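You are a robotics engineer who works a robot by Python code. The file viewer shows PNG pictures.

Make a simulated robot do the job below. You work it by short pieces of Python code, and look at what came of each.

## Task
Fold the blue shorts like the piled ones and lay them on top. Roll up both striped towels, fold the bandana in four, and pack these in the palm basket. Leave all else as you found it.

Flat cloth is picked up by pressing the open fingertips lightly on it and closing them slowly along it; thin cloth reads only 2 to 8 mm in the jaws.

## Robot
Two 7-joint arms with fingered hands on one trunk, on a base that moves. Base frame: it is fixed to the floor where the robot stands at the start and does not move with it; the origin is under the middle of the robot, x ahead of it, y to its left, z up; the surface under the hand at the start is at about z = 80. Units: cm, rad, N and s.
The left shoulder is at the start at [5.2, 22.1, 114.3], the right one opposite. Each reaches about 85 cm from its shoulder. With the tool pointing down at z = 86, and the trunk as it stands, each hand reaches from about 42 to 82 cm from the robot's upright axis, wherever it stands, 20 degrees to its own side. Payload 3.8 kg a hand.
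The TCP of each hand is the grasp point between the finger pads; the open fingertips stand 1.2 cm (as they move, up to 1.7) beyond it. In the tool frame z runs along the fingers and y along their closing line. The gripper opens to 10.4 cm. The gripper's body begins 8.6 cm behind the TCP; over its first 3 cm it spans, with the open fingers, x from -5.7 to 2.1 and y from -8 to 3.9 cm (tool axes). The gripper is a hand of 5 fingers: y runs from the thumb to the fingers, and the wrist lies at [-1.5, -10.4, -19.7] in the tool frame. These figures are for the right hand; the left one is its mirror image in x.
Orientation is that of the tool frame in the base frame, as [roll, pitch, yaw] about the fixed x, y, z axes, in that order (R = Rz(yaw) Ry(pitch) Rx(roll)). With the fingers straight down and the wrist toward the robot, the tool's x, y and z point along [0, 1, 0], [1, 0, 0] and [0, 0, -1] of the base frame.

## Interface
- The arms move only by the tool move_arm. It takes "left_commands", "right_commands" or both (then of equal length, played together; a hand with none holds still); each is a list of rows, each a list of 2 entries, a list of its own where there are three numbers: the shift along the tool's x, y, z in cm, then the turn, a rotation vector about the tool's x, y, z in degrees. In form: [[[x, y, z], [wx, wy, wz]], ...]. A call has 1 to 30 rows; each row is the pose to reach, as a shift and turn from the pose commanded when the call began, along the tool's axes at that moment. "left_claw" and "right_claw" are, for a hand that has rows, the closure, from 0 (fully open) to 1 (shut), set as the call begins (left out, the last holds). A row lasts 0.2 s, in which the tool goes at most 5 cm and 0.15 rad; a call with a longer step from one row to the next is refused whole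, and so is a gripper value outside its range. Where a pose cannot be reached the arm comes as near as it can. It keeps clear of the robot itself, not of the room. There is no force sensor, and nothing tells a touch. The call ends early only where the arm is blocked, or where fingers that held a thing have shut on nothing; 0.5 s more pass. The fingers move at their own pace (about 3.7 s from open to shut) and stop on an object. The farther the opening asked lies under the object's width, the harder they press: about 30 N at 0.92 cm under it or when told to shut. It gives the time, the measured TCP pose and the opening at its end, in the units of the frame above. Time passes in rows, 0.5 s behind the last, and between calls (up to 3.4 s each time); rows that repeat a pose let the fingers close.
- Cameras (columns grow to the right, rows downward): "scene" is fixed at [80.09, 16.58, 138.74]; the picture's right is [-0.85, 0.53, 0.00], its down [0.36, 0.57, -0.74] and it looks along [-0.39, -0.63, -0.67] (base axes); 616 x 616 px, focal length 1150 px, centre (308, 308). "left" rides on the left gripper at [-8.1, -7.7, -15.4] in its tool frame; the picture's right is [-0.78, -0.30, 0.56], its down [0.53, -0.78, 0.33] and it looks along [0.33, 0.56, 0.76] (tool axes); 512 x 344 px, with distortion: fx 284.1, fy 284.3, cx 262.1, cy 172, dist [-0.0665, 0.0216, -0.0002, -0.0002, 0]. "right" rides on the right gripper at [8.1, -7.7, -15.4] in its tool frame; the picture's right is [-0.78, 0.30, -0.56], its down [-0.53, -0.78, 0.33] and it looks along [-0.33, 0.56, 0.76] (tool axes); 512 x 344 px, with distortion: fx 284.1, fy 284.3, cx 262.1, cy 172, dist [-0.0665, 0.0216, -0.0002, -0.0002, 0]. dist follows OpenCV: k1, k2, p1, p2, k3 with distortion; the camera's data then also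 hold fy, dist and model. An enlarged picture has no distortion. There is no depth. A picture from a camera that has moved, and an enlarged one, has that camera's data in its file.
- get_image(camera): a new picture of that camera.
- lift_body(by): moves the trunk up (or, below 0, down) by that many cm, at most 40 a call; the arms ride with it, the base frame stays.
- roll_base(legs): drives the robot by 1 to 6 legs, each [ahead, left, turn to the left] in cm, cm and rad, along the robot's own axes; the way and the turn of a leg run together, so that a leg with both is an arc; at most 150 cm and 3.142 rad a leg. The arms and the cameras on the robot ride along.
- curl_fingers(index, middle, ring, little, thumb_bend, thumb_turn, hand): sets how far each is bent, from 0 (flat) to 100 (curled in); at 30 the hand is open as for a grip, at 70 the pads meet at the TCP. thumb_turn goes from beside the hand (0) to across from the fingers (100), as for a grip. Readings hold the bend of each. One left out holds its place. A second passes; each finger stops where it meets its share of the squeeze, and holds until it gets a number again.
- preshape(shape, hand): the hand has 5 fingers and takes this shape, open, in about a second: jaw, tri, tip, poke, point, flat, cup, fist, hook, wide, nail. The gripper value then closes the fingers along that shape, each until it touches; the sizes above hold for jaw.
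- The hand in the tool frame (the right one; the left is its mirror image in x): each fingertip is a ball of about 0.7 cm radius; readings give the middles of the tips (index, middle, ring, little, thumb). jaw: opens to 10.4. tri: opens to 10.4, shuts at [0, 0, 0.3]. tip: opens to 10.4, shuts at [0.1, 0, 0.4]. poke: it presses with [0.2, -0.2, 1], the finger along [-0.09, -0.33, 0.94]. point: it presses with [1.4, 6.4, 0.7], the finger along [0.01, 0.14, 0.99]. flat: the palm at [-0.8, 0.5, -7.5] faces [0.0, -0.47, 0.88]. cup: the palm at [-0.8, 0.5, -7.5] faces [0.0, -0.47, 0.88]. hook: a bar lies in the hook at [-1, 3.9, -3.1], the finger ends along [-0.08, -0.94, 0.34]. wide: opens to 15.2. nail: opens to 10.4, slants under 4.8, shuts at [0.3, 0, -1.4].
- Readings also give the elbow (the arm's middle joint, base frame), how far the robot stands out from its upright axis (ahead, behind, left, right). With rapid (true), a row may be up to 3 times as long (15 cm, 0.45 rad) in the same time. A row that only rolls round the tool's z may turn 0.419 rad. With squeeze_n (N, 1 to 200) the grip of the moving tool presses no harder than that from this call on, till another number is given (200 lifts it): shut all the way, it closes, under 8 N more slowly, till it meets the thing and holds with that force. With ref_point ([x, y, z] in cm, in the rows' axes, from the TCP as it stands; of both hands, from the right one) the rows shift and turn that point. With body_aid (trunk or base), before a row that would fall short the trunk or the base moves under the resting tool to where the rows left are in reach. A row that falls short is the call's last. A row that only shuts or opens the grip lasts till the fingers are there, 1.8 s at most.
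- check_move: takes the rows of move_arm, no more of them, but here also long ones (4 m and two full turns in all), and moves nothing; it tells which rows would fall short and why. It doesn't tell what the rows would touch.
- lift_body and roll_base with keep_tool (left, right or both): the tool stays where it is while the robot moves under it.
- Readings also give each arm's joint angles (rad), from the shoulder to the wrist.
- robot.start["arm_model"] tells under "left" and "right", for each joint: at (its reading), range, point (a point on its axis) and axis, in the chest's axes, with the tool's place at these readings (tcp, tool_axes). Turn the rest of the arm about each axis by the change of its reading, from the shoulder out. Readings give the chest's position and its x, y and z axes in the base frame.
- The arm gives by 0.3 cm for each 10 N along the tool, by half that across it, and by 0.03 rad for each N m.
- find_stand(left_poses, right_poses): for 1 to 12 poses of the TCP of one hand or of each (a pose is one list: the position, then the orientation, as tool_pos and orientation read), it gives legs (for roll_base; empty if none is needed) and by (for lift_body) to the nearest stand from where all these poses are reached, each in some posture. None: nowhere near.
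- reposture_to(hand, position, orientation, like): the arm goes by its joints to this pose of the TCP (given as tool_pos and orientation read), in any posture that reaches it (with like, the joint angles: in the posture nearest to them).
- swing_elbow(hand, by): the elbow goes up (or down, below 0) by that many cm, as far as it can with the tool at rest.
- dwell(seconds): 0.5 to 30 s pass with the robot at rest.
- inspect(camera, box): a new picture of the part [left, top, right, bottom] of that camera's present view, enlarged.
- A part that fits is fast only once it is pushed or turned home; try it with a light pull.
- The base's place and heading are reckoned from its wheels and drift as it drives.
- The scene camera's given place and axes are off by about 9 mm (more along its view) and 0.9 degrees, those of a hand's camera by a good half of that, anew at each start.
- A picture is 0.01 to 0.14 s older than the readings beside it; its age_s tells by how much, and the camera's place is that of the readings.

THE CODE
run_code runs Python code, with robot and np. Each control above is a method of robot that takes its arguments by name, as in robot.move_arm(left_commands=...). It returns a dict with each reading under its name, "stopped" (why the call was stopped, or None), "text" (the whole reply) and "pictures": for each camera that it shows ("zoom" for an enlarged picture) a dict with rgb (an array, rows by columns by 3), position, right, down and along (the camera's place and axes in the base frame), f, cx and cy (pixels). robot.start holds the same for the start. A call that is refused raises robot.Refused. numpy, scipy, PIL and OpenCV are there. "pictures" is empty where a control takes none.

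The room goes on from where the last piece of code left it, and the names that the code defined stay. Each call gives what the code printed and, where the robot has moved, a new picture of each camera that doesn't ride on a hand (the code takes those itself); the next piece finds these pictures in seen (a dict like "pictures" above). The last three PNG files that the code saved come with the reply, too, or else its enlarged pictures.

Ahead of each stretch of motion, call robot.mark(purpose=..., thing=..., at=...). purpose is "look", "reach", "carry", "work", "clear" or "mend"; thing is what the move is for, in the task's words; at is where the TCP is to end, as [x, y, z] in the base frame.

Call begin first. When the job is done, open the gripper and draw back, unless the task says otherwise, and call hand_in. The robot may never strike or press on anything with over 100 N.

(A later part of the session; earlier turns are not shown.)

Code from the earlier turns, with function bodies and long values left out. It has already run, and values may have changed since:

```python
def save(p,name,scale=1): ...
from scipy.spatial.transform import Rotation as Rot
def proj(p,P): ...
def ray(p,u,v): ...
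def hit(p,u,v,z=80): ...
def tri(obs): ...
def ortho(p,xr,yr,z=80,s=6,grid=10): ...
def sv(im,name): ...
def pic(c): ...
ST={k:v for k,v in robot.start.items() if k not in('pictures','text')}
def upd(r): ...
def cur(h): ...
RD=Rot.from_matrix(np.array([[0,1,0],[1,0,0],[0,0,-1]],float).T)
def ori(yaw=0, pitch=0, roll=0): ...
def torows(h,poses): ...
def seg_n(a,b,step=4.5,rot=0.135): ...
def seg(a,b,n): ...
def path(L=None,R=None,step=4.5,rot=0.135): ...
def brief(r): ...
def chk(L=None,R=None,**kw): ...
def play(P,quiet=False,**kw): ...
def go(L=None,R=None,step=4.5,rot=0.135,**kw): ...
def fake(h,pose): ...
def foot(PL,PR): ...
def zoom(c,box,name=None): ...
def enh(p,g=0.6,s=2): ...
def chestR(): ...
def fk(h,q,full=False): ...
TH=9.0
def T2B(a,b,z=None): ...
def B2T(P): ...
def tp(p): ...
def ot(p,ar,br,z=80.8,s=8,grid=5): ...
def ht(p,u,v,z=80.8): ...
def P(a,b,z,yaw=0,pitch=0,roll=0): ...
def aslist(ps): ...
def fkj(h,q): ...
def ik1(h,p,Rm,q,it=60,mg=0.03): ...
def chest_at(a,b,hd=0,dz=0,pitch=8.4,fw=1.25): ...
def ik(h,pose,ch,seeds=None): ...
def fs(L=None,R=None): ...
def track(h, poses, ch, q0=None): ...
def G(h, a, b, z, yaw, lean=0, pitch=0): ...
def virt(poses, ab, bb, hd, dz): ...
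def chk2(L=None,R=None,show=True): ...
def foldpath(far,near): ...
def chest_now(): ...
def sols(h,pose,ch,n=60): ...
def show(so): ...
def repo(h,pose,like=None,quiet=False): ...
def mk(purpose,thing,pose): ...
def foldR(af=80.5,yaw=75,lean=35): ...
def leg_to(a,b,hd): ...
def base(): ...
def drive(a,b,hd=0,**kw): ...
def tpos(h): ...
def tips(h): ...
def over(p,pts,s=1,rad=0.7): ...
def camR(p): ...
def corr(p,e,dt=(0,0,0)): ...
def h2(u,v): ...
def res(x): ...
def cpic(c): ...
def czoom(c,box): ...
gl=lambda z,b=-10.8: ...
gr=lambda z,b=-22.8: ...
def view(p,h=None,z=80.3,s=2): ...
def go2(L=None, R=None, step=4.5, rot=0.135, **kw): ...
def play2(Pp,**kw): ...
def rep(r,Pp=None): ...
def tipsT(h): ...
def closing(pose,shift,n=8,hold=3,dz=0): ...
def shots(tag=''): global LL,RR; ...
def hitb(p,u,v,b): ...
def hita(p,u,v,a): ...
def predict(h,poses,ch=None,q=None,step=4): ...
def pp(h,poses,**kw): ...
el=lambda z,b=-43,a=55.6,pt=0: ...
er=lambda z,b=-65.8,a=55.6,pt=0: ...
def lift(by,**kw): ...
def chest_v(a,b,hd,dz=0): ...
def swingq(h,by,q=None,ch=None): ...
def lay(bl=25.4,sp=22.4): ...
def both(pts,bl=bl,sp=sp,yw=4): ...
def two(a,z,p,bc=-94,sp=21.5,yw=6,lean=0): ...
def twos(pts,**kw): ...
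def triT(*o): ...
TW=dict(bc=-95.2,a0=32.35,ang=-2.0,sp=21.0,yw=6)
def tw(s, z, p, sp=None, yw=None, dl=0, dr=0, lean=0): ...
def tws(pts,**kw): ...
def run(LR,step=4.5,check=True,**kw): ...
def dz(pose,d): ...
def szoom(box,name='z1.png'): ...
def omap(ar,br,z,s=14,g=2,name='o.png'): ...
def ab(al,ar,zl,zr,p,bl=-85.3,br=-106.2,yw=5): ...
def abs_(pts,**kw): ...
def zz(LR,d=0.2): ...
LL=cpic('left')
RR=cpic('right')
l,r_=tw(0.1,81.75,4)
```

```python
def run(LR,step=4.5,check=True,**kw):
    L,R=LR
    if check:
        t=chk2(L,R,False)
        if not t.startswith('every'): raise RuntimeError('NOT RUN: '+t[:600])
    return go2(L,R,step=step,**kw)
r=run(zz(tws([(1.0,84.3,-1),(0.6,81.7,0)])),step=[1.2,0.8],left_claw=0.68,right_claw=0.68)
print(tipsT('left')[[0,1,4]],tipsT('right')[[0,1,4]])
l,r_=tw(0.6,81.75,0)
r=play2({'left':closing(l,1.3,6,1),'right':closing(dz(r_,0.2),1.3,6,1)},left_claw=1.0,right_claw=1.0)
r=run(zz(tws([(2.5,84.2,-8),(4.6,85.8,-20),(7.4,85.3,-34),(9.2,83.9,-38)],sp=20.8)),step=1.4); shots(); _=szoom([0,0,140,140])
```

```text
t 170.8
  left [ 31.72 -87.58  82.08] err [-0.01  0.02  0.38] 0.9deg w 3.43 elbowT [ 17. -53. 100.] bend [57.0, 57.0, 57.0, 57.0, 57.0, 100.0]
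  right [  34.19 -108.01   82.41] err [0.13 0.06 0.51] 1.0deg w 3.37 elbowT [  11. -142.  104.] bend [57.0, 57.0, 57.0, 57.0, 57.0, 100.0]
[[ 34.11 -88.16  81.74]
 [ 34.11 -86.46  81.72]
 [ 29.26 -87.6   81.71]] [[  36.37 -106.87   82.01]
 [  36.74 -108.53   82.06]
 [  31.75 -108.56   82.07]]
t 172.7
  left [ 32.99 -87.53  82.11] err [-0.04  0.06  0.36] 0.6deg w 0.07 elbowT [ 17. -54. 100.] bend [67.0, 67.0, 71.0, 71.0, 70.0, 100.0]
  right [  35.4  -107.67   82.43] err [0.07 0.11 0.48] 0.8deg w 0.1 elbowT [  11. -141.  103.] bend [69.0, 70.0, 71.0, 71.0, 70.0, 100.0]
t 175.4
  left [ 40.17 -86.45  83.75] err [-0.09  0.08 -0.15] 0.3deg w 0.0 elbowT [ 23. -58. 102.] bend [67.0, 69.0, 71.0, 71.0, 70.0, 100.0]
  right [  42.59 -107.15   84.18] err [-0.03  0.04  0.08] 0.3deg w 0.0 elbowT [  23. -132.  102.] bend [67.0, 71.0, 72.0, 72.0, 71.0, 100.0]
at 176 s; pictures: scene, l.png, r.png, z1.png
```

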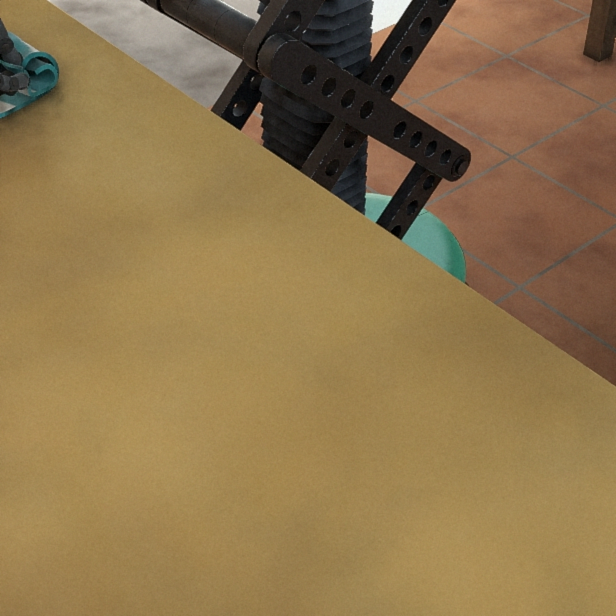

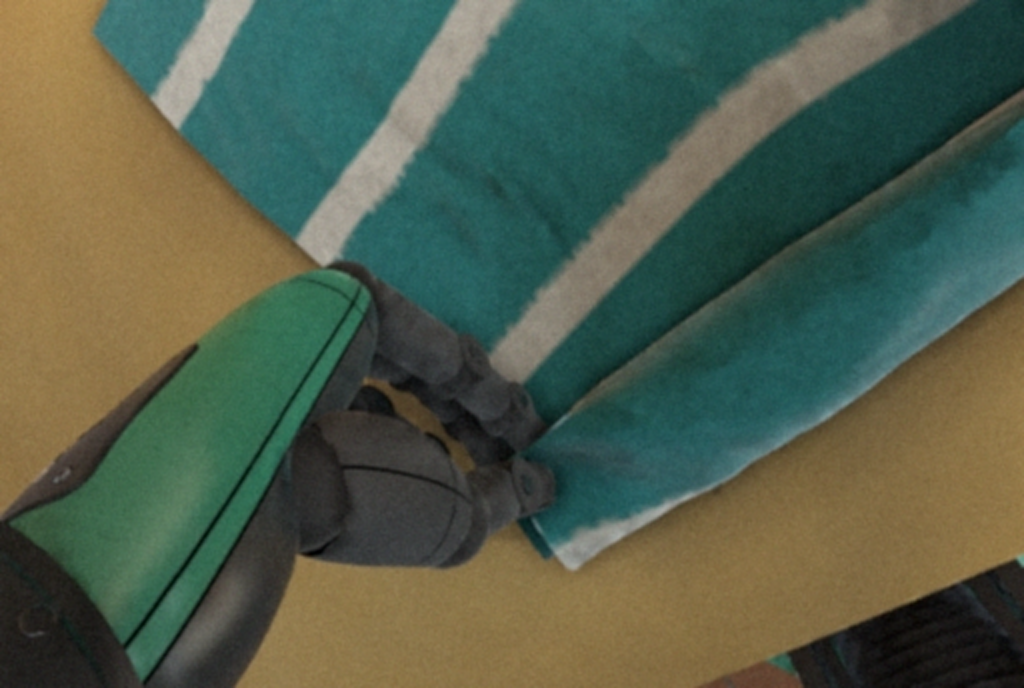

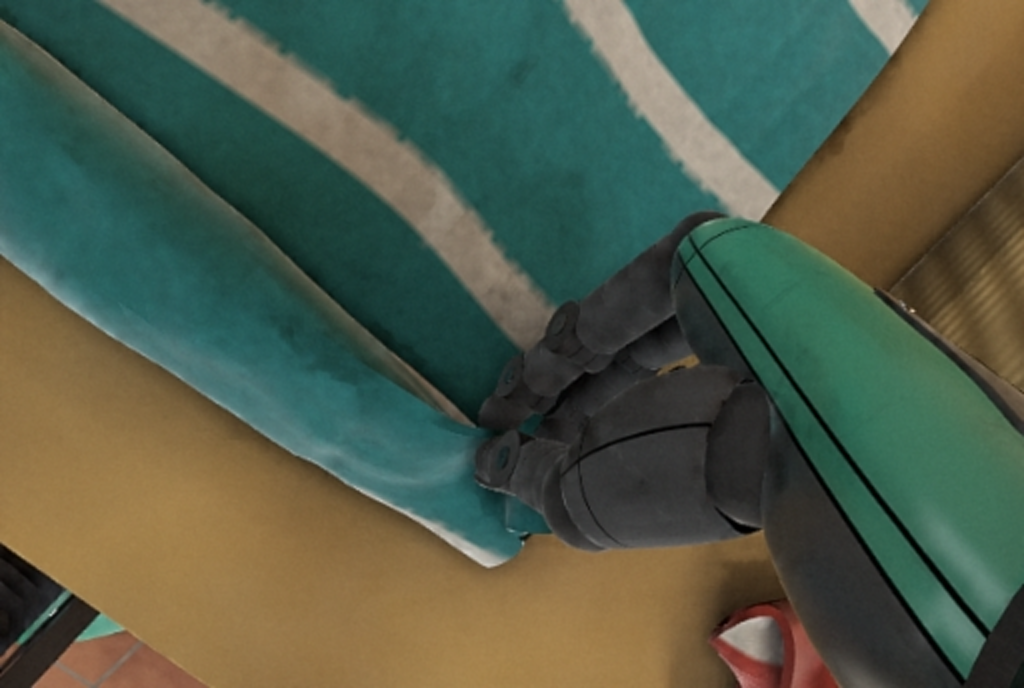

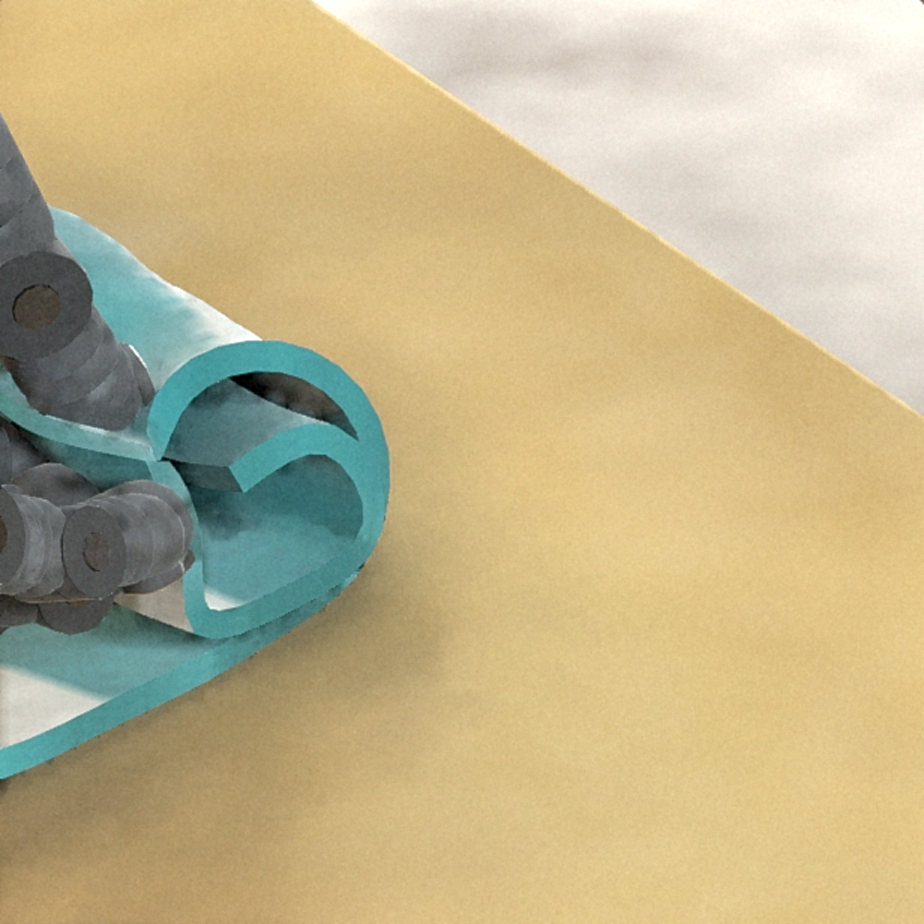

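```python
r=run(zz(tws([(10.6,83.3,-38)],sp=20.8)),step=1.0)
r=run(zz(tws([(11.6,83.5,-32),(13.2,83.9,-25),(12.5,87,-10),(8,90,12)])),step=[0.25,0.8,1.5,2],left_claw=0.74,right_claw=0.74); shots(); omap((24,60),(-118,-74),82.3); _=szoom([0,10,140,150])
```

```text
t 176.4
  left [ 41.55 -86.26  83.18] err [-0.11  0.11 -0.12] 0.2deg w 0.0 elbowT [ 23. -59. 102.] bend [67.0, 69.0, 71.0, 71.0, 70.0, 100.0]
  right [  43.97 -106.89   83.51] err [-0.04  0.14  0.01] 0.2deg w 0.0 elbowT [  24. -131.  102.] bend [67.0, 71.0, 72.0, 72.0, 71.0, 100.0]
t 179.7
  left [ 39.02 -86.69  89.78] err [-0.06  0.07 -0.22] 0.2deg w 2.96 elbowT [ 19. -54. 103.] bend [60.0, 60.0, 60.0, 59.0, 58.0, 100.0]
  right [  41.39 -107.17   90.19] err [-0.02  0.05 -0.01] 0.4deg w 2.77 elbowT [  13. -141.  104.] bend [60.0, 60.0, 60.0, 59.0, 60.0, 100.0]
at 180 s; pictures: scene, r.png, o.png, z1.png
```

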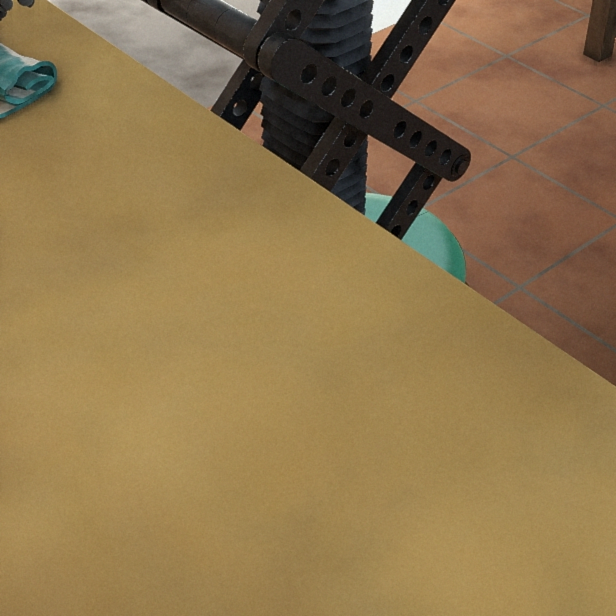

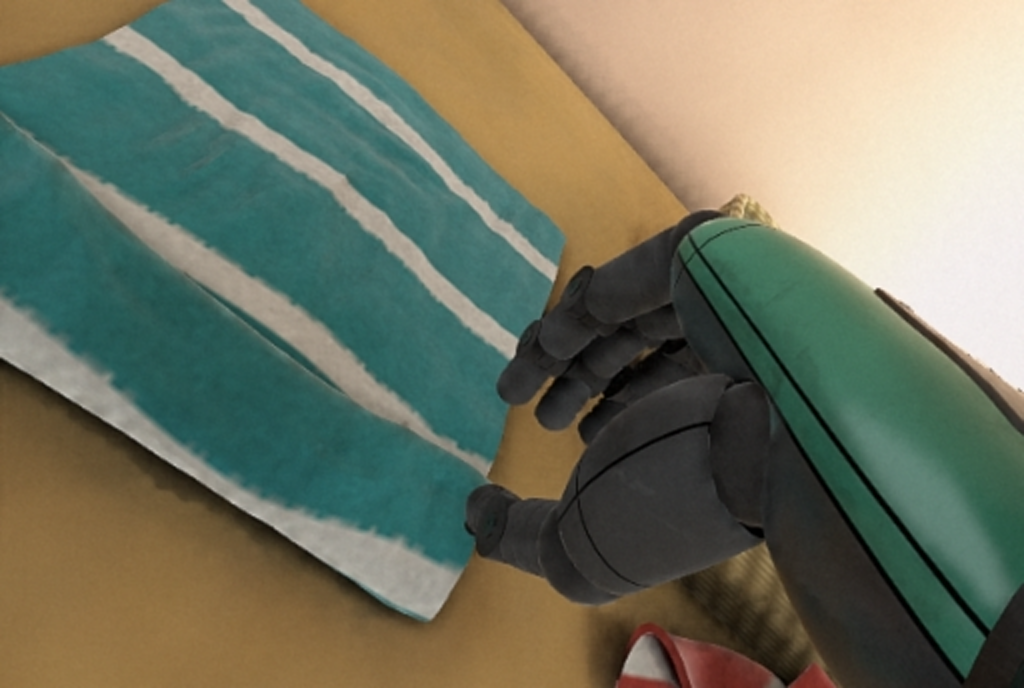

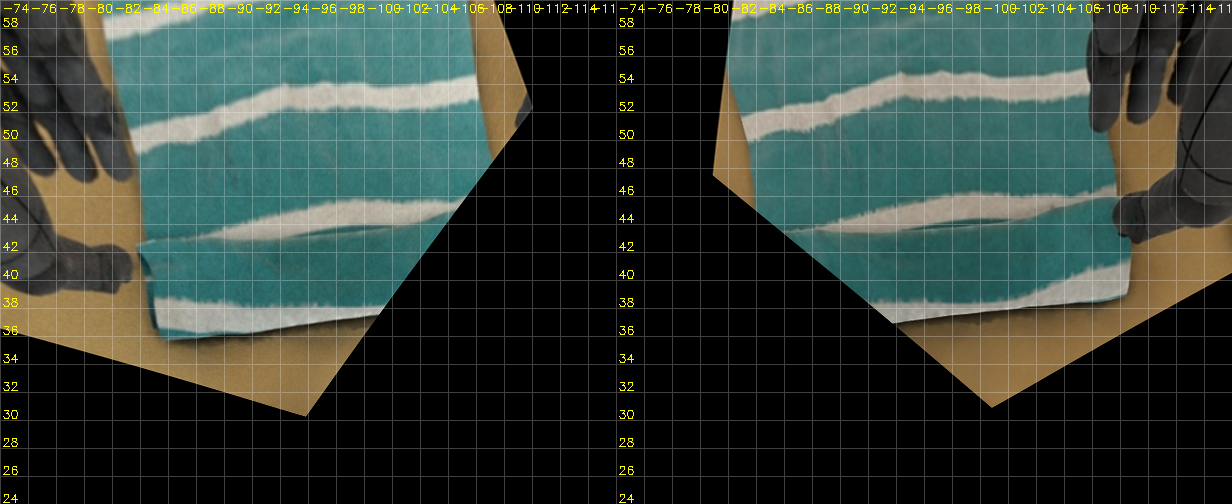

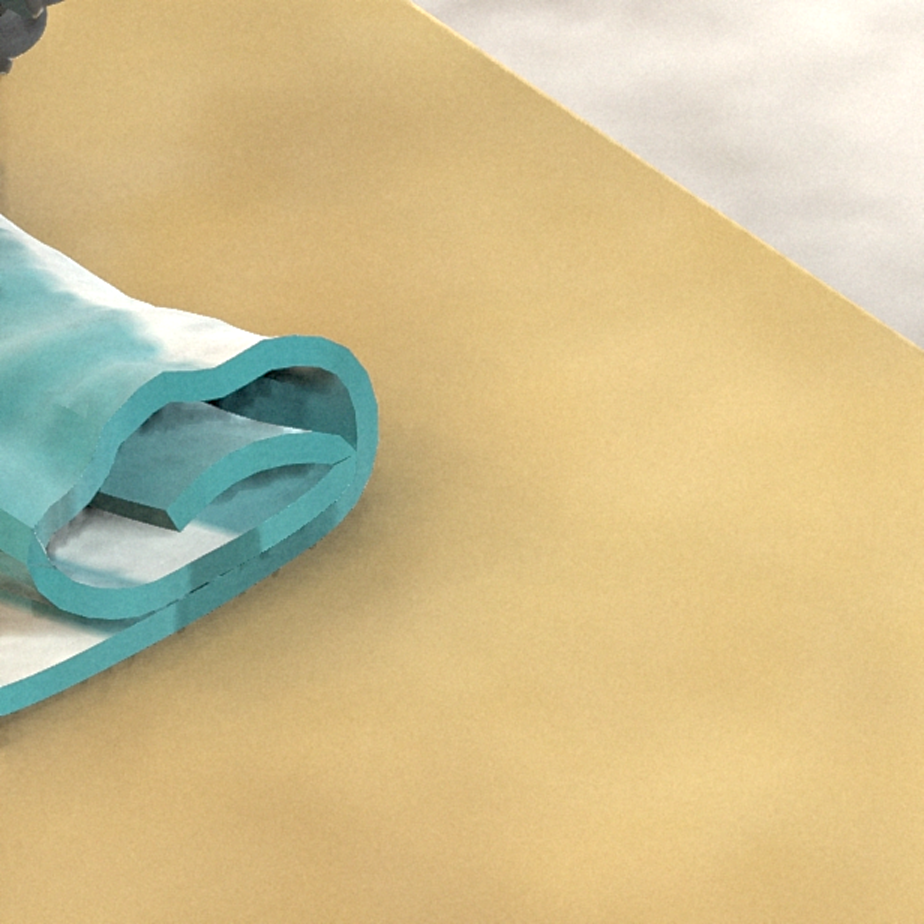

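```python
mk('work','teal striped towel',tw(25,80,28)[1])
for h in('left','right'):
    r=upd(robot.preshape(shape='flat',hand=h)); print(h,ST[h+'_fingertips'],ST[h+'_bend'],ST[h+'_width'])
shots()
```

```text
left [[-1.08, 9.53, -2.29], [1.02, 10.39, -1.77], [3.32, 9.57, -2.16], [5.46, 6.98, -3.03], [-4.72, 5.39, -4.76]] [2.0, 1.0, 1.0, 10.0, 33.0, 5.0] 9.61
right [[1.21, 9.54, -2.2], [-1.1, 9.99, -1.13], [-3.35, 9.54, -2.1], [-5.38, 6.94, -2.98], [4.6, 5.4, -4.66]] [1.0, 6.0, 3.0, 11.0, 33.0, 17.0] 0.0
at 181 s; pictures: scene, l.png, r.png
```

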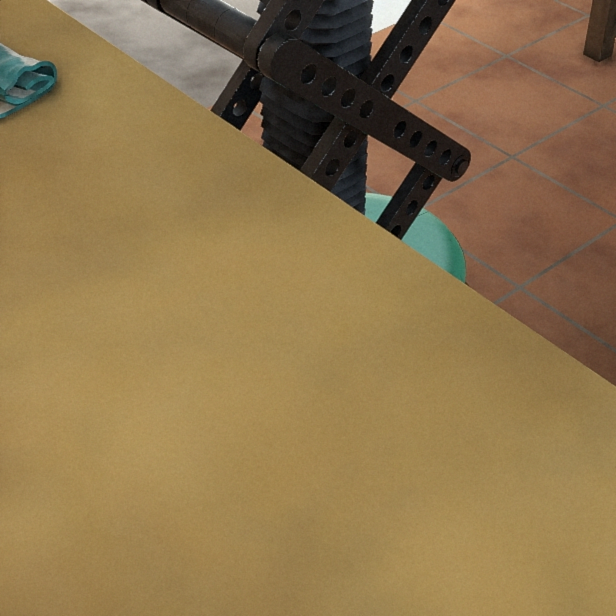

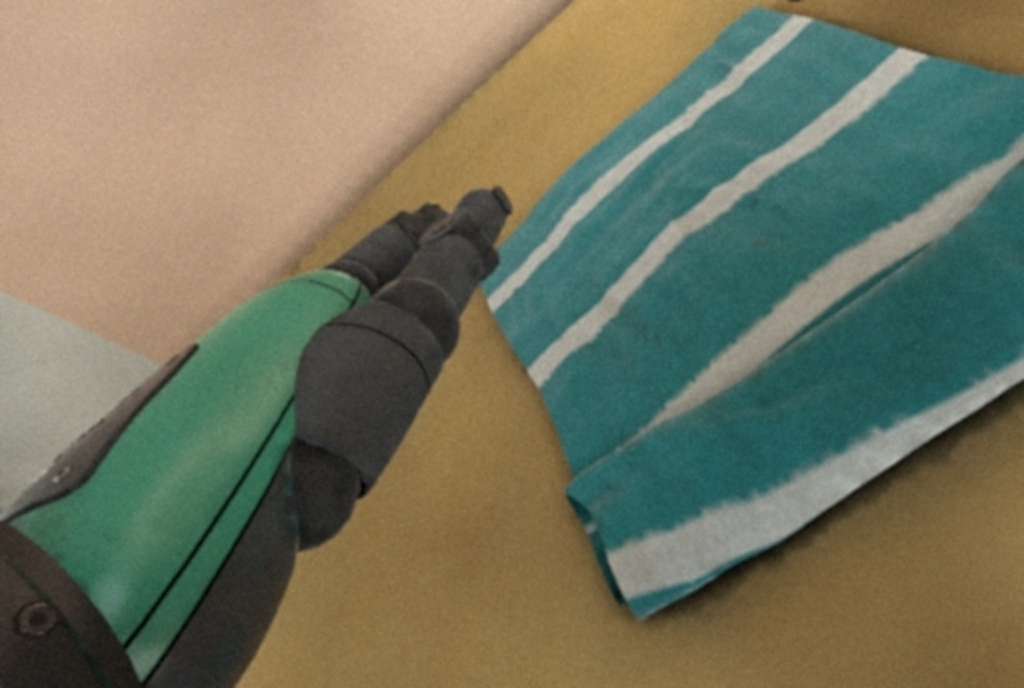

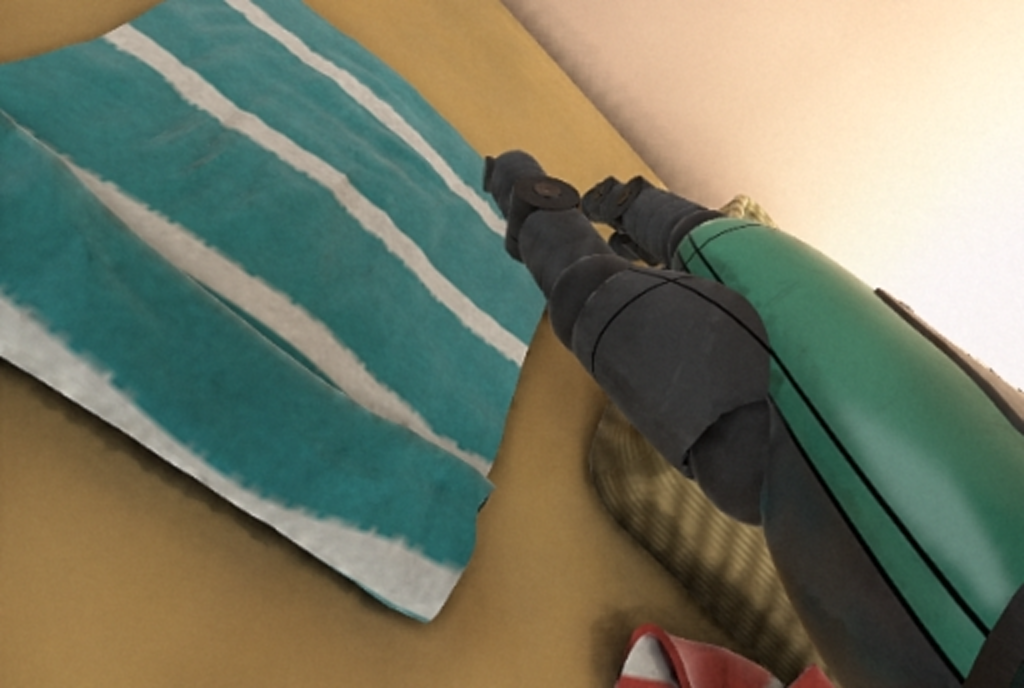

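```python
def fl(s,zc,lat=7.5,yl=14,yr=14,p=32,dzr=0.2):
    t=np.radians(TW['ang']);u=np.array([np.cos(t),np.sin(t)]);v=np.array([-u[1],u[0]]);o=np.array([TW['a0'],TW['bc']]);out=[]
    for sg,yw,xt in((-1,yl,1.05),(1,yr,-1.05)):
        R=Rot.from_euler('z',TH+TW['ang']+sg*yw,degrees=True)*Rot.from_euler('y',-p,degrees=True)*RD
        q=o+u*s-sg*v*lat; tip=T2B(q[0],q[1],zc+0.9+(dzr if sg>0 else 0))
        out.append((tip-R.apply([xt,10.39,-1.77]),R))
    return tuple(out)
def fls(pts,**kw):
    o=[fl(*p,**kw) for p in pts]; return [x[0] for x in o],[x[1] for x in o]
TW.update(bc=-97.3,a0=40.8,ang=6.5)
for yw in(14,20,28):
    LR=fls([(4,88),(3,82.3),(27,82.6),(27,86),(15,86),(15,82.7)],yl=yw,yr=yw,lat=7 if yw<25 else 5.5); print(yw,end=' '); chk2(*LR); pp('left',LR[0]); pp('right',LR[1])
```

```text
14 every row is in reach
left [([15, -53, 99], True), ([14, -55, 97], True), ([22, -59, 100], True), ([22, -58, 102], True), ([18, -55, 100], True), ([18, -55, 99], True)] q [ 0.88  0.72 -1.59  1.9  -0.51 -1.11  1.72]
right [([6, -142, 103], True), ([5, -141, 100], True), ([19, -131, 98], True), ([20, -133, 100], True), ([13, -138, 100], True), ([12, -137, 98], True)] q [ 0.56  0.87 -1.15  1.89 -0.52 -0.6   1.48]
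20 every row is in reach
left [([13, -51, 100], True), ([13, -52, 98], True), ([21, -57, 101], True), ([21, -56, 102], True), ([17, -53, 101], True), ([17, -54, 100], True)] q [ 0.88  0.79 -1.58  1.92 -0.54 -0.95  1.71]
right [([6, -143, 104], True), ([5, -142, 102], True), ([20, -132, 99], True), ([20, -134, 101], True), ([13, -139, 101], True), ([12, -138, 100], True)] q [ 0.59  0.92 -1.16  1.86 -0.52 -0.44  1.49]
28 every row is in reach
left [([13, -50, 102], True), ([12, -51, 99], True), ([21, -57, 101], True), ([21, -56, 103], True), ([17, -52, 102], True), ([17, -53, 101], True)] q [ 0.88  0.84 -1.55  1.9  -0.56 -0.75  1.7 ]
right [([6, -143, 105], True), ([4, -142, 101], True), ([21, -132, 101], True), ([22, -134, 103], True), ([14, -140, 103], True), ([13, -139, 101], True)] q [ 0.66  0.94 -1.2   1.81 -0.51 -0.26  1.49]
at 181 s; pictures: scene
```

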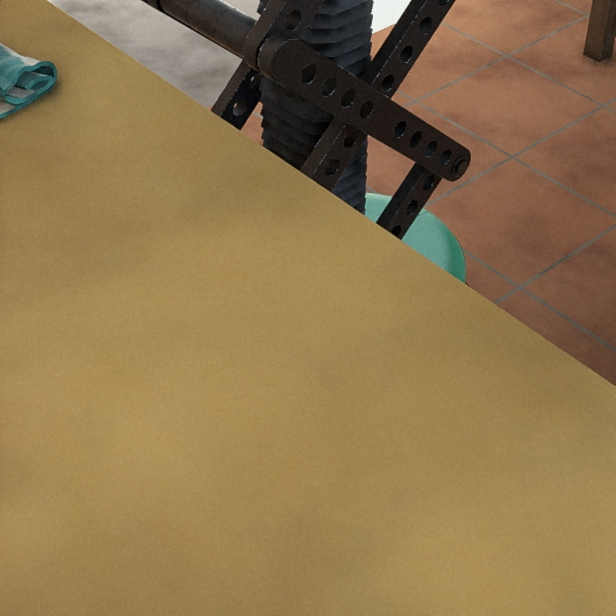

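```python
z=czoom('scene',[0,10,140,150]); print(z['rgb'].shape)
for uv in[(200,625),(170,375),(305,337),(377,420),(30,550),(330,525)]: print(uv,hitb(z,uv[0]/1.5,uv[1]/1.5,-83.7))
```

```text
(616, 616, 3)
(200, 625) [ 39.8 -83.7  79.5]
(170, 375) [ 39.5 -83.7  83.5]
(305, 337) [ 37.4 -83.7  83.3]
(377, 420) [ 36.5 -83.7  81.6]
(30, 550) [ 42.1 -83.7  81.7]
(330, 525) [ 37.5 -83.7  80.2]
at 181 s; pictures: 364_zoom.png
```

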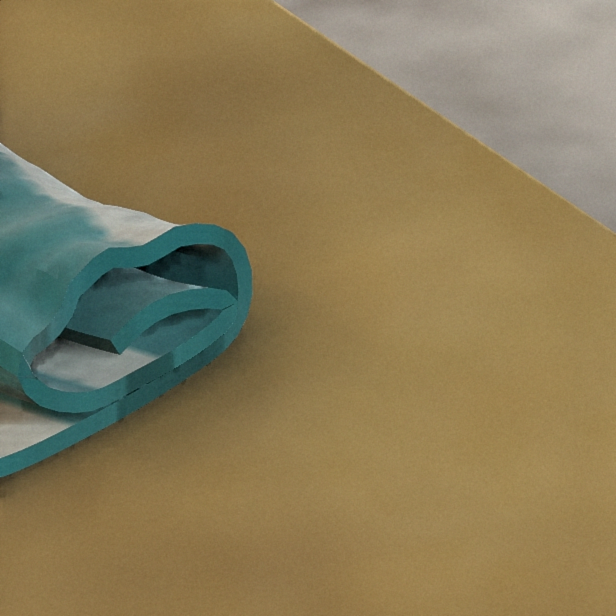

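```python
r=run(fls([(6,89),(2.5,85),(2.5,82.4),(14.5,82.4)]),step=[3,2,1.3,1.5]); shots(); _=szoom([0,0,140,140]); print(tipsT('left'),tipsT('right'))
```

```text
t 185.2
  left [ 46.3  -88.23  76.2 ] err [-0.12 -0.01 -0.09] 0.3deg w 0.0 elbowT [ 17. -55.  99.] bend [0.0, 0.0, 2.0, 0.0, 32.0, 0.0]
  right [  48.27 -104.8    76.52] err [-0.04  0.08  0.03] 0.2deg w 0.0 elbowT [  11. -138.   98.] bend [1.0, 0.0, 0.0, 0.0, 70.0, 0.0]
[[ 53.   -90.3   83.19]
 [ 54.41 -88.23  83.41]
 [ 53.61 -86.    82.85]
 [ 51.51 -83.43  83.33]
 [ 48.18 -92.55  83.16]] [[  54.27 -101.22   83.33]
 [  56.11 -102.88   83.73]
 [  56.01 -105.48   83.67]
 [  54.46 -108.35   83.49]
 [  49.09 -100.22   83.46]]
at 185 s; pictures: scene, l.png, r.png, z1.png
```

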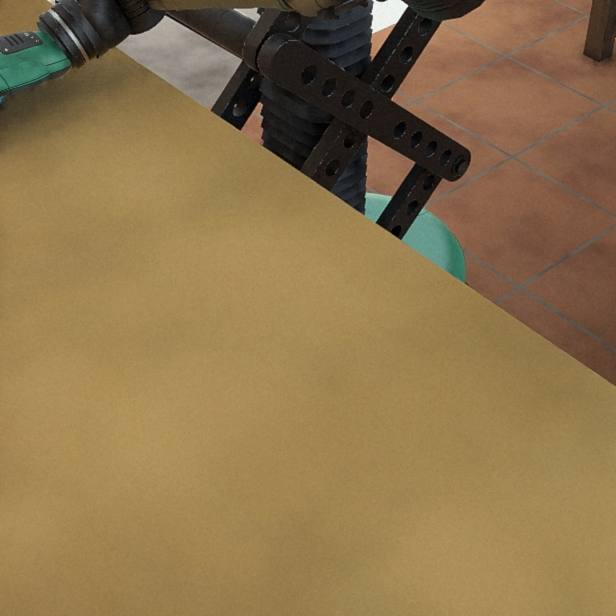

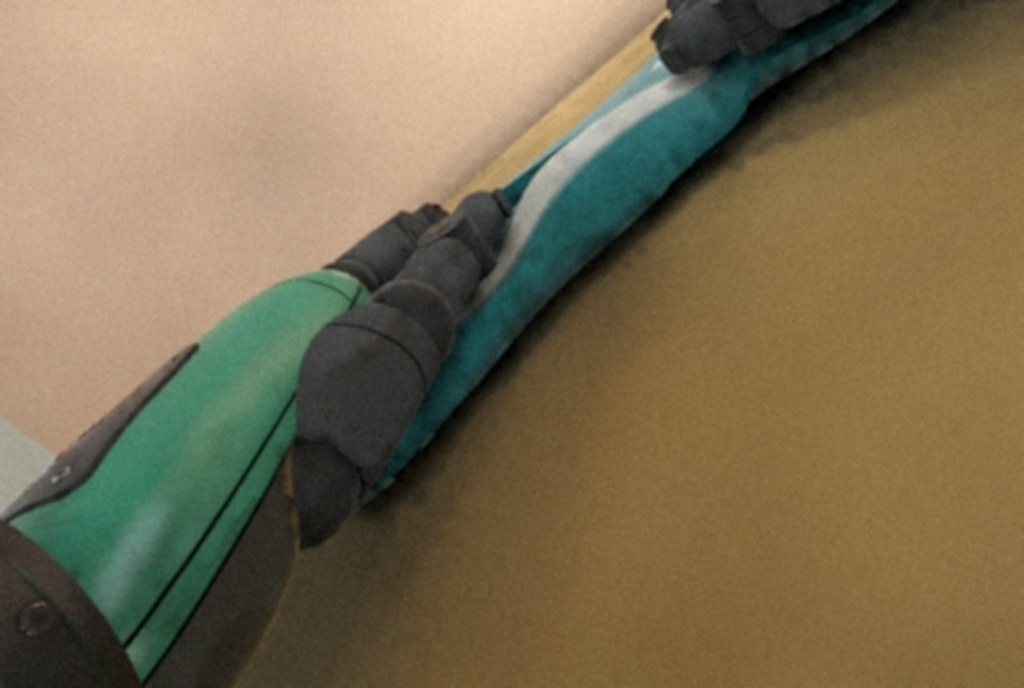

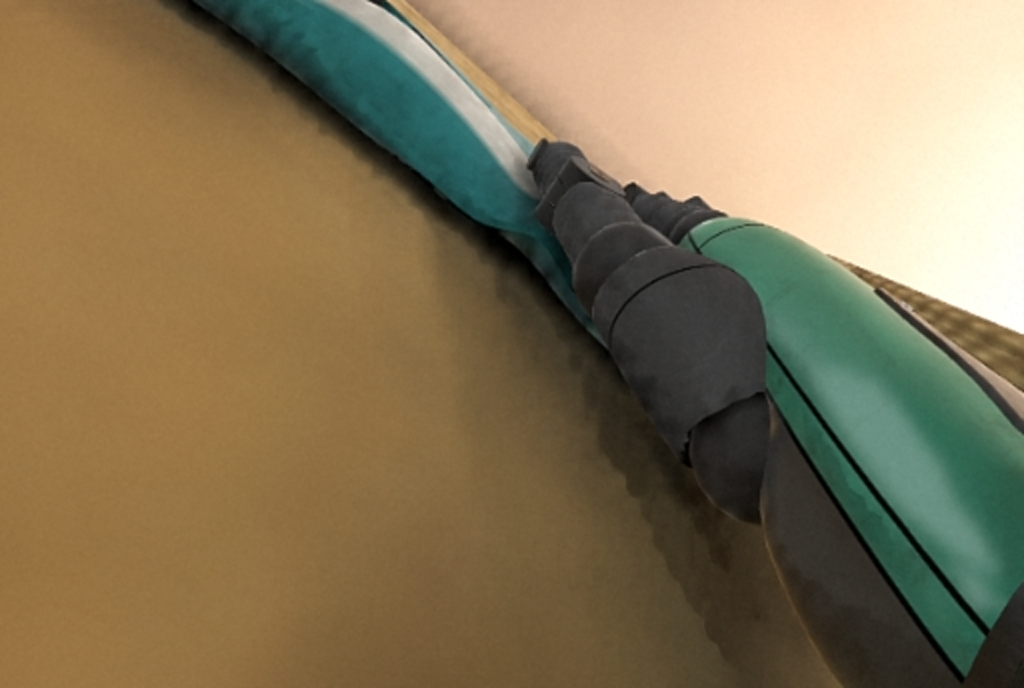

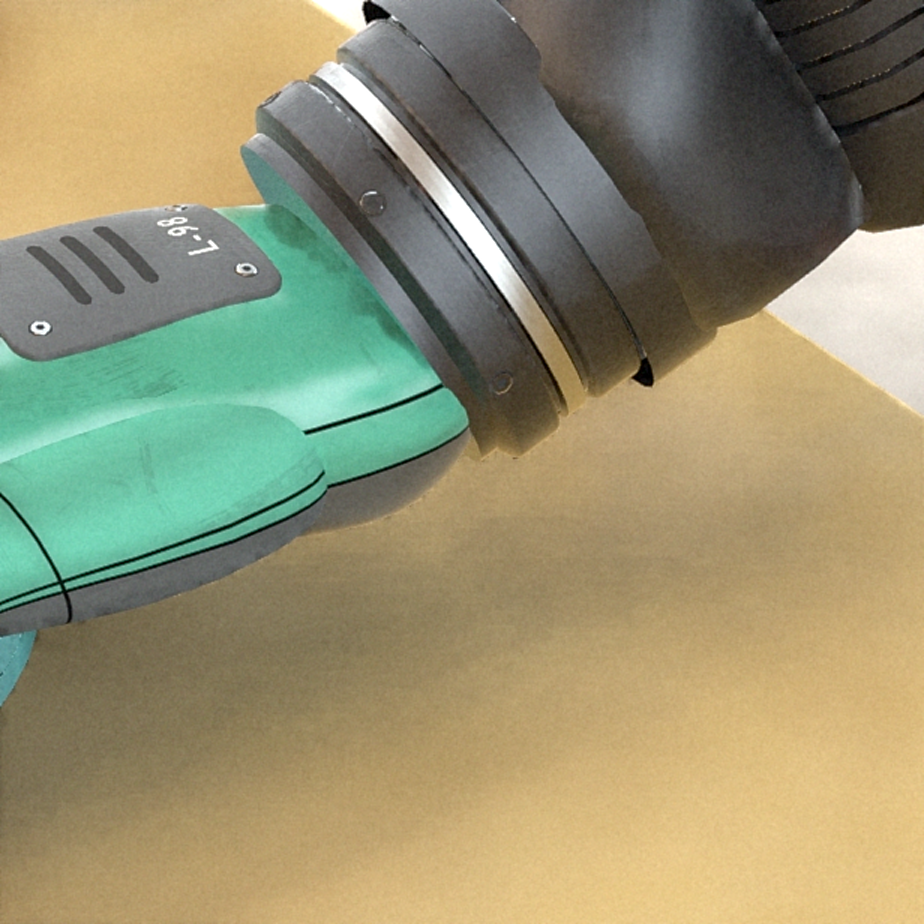

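```python
print([ht(LL,u/2,v/2,81.0) for u,v in[(365,505),(450,410),(600,252),(742,120),(770,88),(890,8)]])
print([ht(RR,u/2,v/2,81.0) for u,v in[(200,5),(330,105),(480,222),(520,252),(605,345)]])
print(B2T(LL['position']),B2T(RR['position']))
a=czoom('left',[230,0,460,150]);b=czoom('right',[90,0,320,180]);sv(np.vstack([enh(a,0.7),enh(b,0.7)]),'z1.png')
```

```text
[array([ 41. , -87.2,  81. ]), array([ 42.4, -89.6,  81. ]), array([ 44.8, -94.6,  81. ]), array([ 46.2, -99.6,  81. ]), array([  46.9, -100.8,   81. ]), array([  45.8, -103.8,   81. ])]
[array([ 46.5, -90.4,  81. ]), array([ 47.6, -94.3,  81. ]), array([ 49.1, -99.3,  81. ]), array([  49.6, -100.8,   81. ]), array([  48.2, -104.5,   81. ])]
[ 30.74345801 -94.86706777  85.61725026] [  32.50755974 -102.62711477   85.25841775]
at 185 s; pictures: z1.png
```

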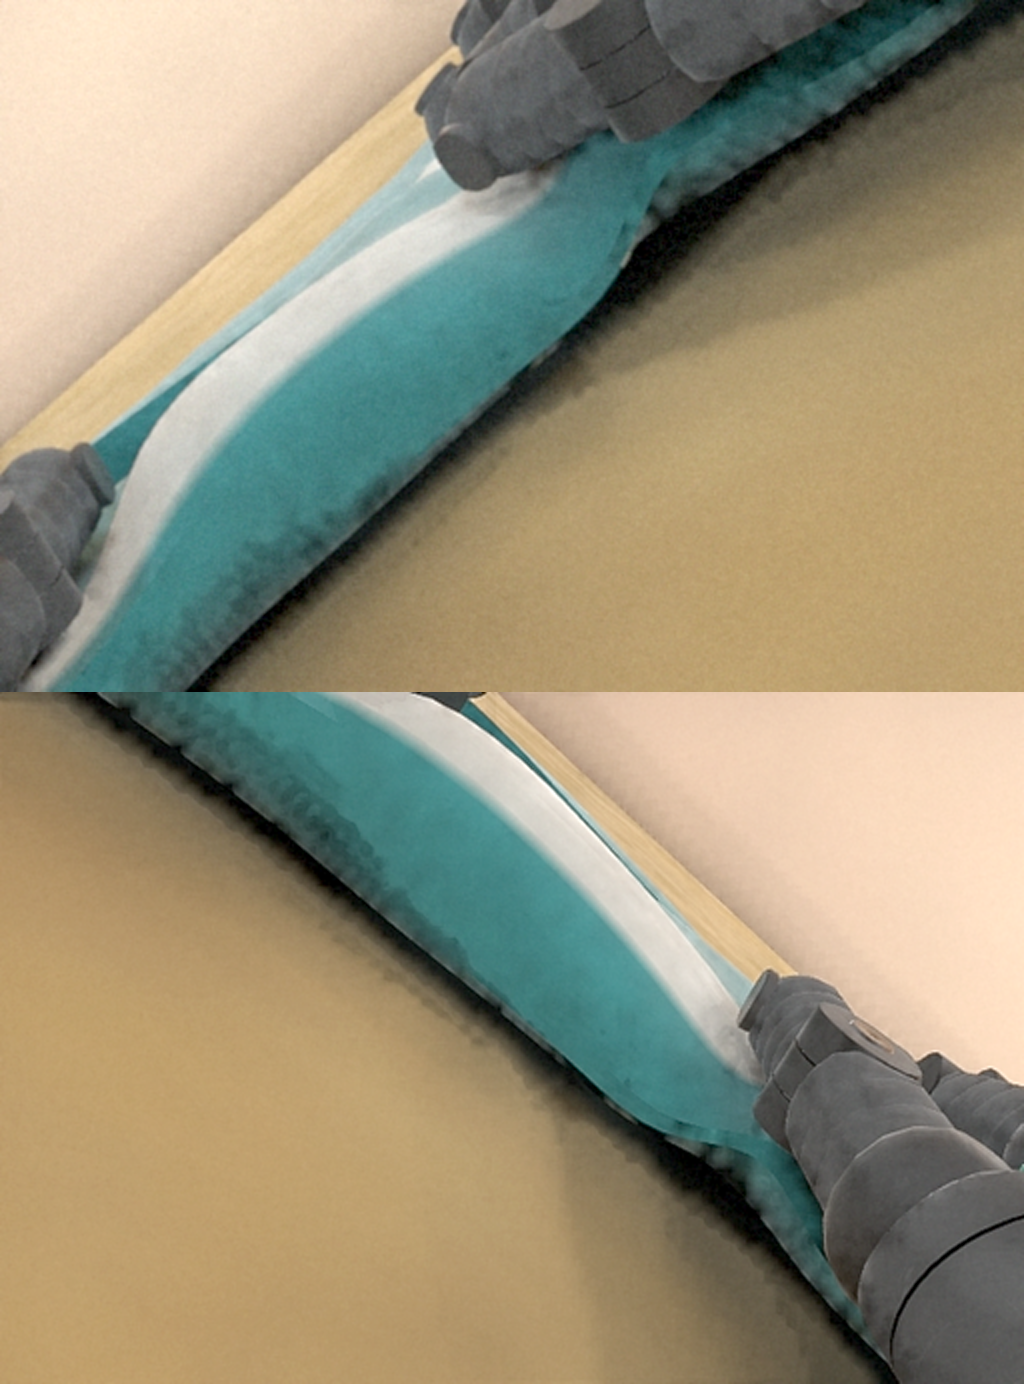

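```python
r=run(fls([(21,83.1),(21.5,86),(16,90.5,7.5,14,14,22)]),step=[1.5,1.5,3]); shots(); omap((34,76),(-118,-74),82.3)
```

```text
t 188.5
  left [ 46.8  -87.91  85.71] err [-0.01 -0.01 -0.16] 0.4deg w 0.0 elbowT [ 20. -53. 104.] bend [0.0, 0.0, 2.0, 0.0, 70.0, 0.0]
  right [  48.72 -105.03   86.07] err [-0.06  0.06  0.  ] 0.4deg w 0.0 elbowT [  16. -140.  105.] bend [1.0, 0.0, 0.0, 0.0, 32.0, 0.0]
at 189 s; pictures: scene, l.png, r.png, o.png
```

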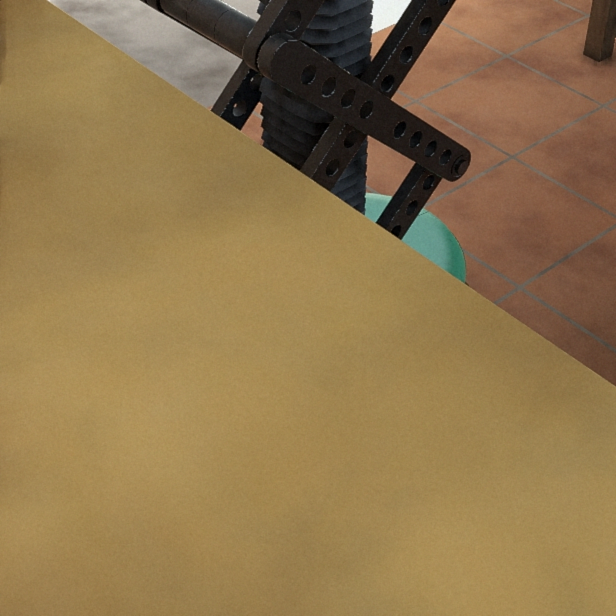

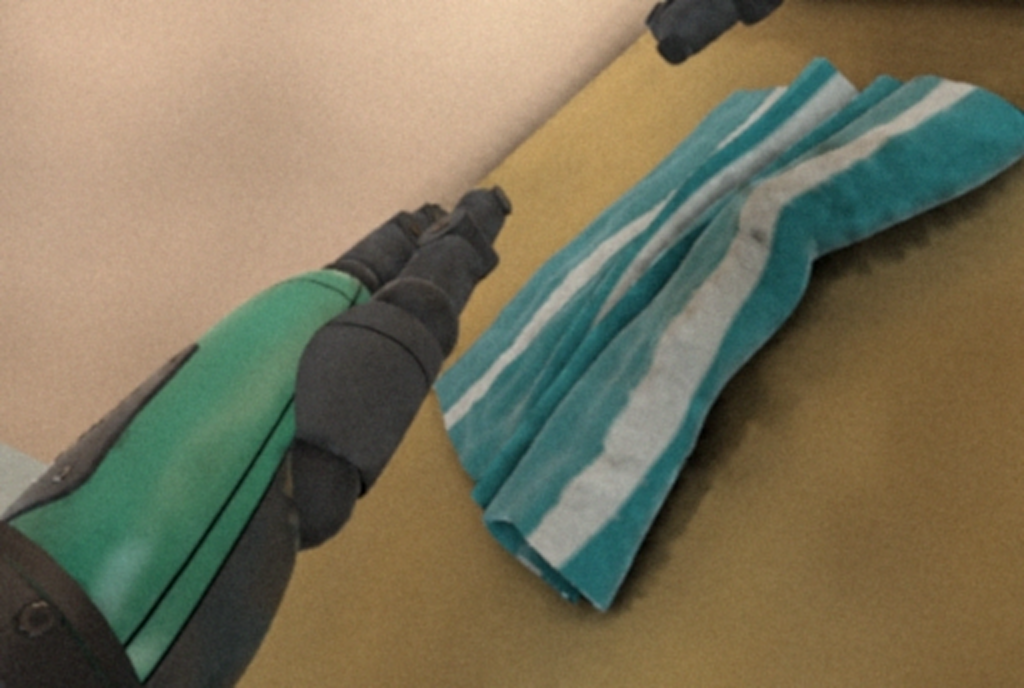

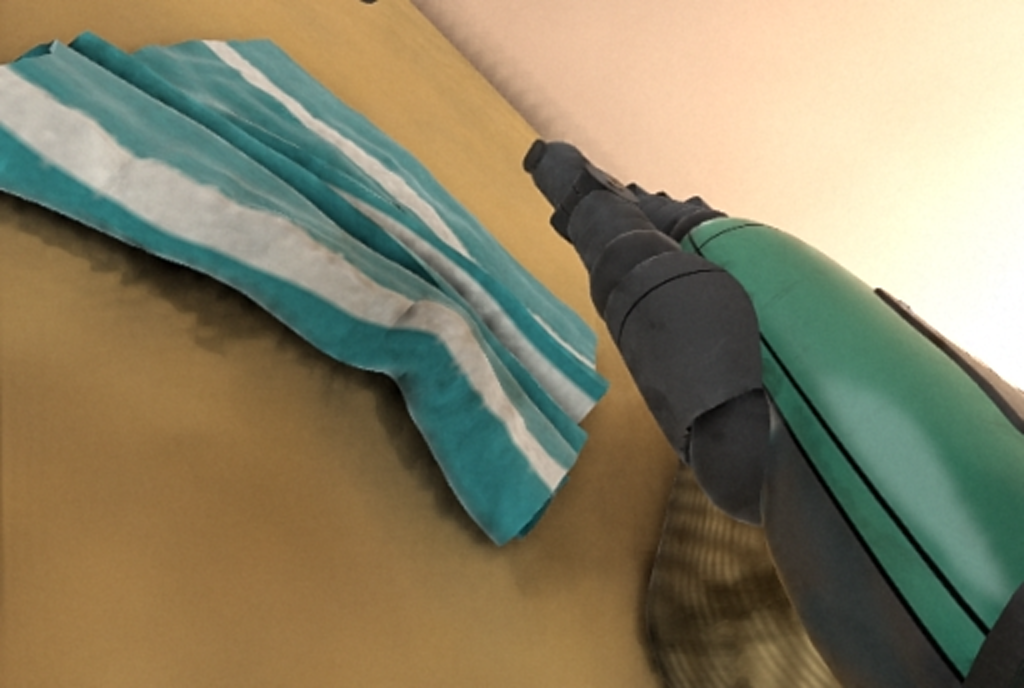

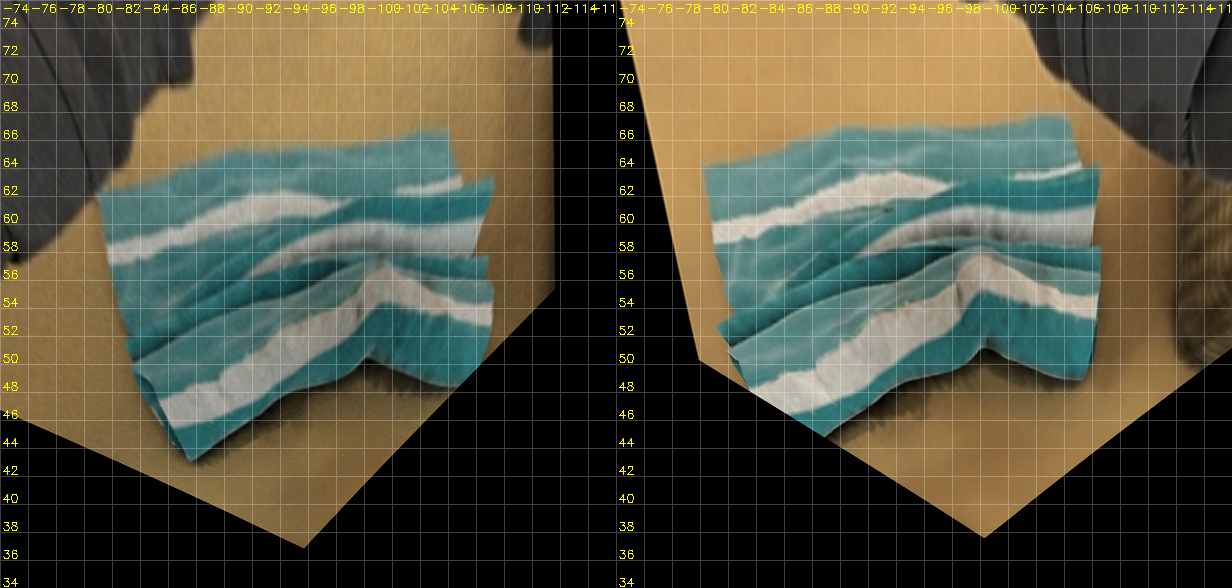

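```python
print('kink top',triT((LL,758,235),(RR,413,312)))
print('kink back',triT((LL,812,260),(RR,395,376)))
print('right end stripe',triT((LL,965,86),(RR,558,480)))
print('pleat right',triT((LL,822,58),(RR,608,387)))
print('left end front',triT((LL,487,515),(RR,55,42)))
print('far corners',ht(LL,218,190,80.5),ht(RR,135,20,80.5),ht(LL,368,45,80.5),ht(RR,298,168,80.5))
print('left back corner',ht(LL,304,306,81.5),'right back corner',ht(RR,250,273,81.5))
```

```text
kink top (array([ 51.74, -99.14,  84.31]), array([0.38, 0.38]))
kink back (array([  51.42, -100.3 ,   81.88]), array([0.29, 0.29]))
right end stripe (array([  51.05, -107.36,   84.25]), array([0.26, 0.26]))
pleat right (array([  59.48, -107.59,   84.2 ]), array([0.21, 0.21]))
left end front (array([ 48.49, -84.68,  83.96]), array([0.35, 0.35]))
far corners [ 65.7 -79.6  80.5] [ 67.7 -77.6  80.5] [  70.5 -107.2   80.5] [  71.6 -106.8   80.5]
left back corner [ 43.5 -87.3  81.5] right back corner [  49.7 -107.7   81.5]
at 189 s; pictures: none, as the robot has not moved
```

```python
def H(h,a,b,z,hd=0,p=0,lean=0):
    sg=1 if h=='right' else -1
    return (T2B(a,b,z),Rot.from_euler('z',TH+hd,degrees=True)*Rot.from_euler('y',-p,degrees=True)*Rot.from_euler('x',-sg*lean,degrees=True)*RD)
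gL=lambda z,d=0: H('left',46+d*0.98,-88.7+d*0.2,z,11,6,-10)
gR=lambda z,d=0: H('right',51+d,-105.7,z+0.3,3,6,-10)
L=[H('left',46,-88.4,90,8,8,-8),gL(86),gL(82.3)];R=[H('right',50.5,-106,90,5,8,-8),gR(86),gR(82.3)]
mk('mend','teal striped towel',gR(82.3))
# rise a little first: the jaw's fingers reach lower than the flat ones
r=run(([L[0]],[R[0]]),step=3)
for h in('left','right'): upd(robot.preshape(shape='jaw',hand=h))
chk2(L[1:],R[1:])
r=run((L[1:2],R[1:2]),step=0.45,left_claw=0.55,right_claw=0.55)
LL=cpic('left');RR=cpic('right');sv(view(LL,'left',82),'l.png');sv(view(RR,'right',82),'r.png')
```

```text
t 189.6
  left [ 45.97 -88.45  89.87] err [-0.03 -0.05 -0.13] 0.2deg w 0.0 elbowT [ 22. -55. 105.] bend [0.0, 0.0, 2.0, 0.0, 70.0, 0.0]
  right [  50.42 -105.88   89.96] err [-0.08  0.12 -0.04] 0.2deg w 0.0 elbowT [  19. -138.  106.] bend [0.0, 0.0, 0.0, 0.0, 70.0, 0.0]
every row is in reach
t 193.7
  left [ 45.97 -88.72  85.94] err [-0.03 -0.02 -0.06] 0.1deg w 4.69 elbowT [ 21. -55. 103.] bend [52.0, 52.0, 52.0, 52.0, 52.0, 100.0]
  right [  50.94 -105.59   86.34] err [-0.06  0.11  0.04] 0.4deg w 4.71 elbowT [  19. -138.  105.] bend [52.0, 52.0, 52.0, 52.0, 52.0, 100.0]
at 194 s; pictures: scene, l.png, r.png
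```

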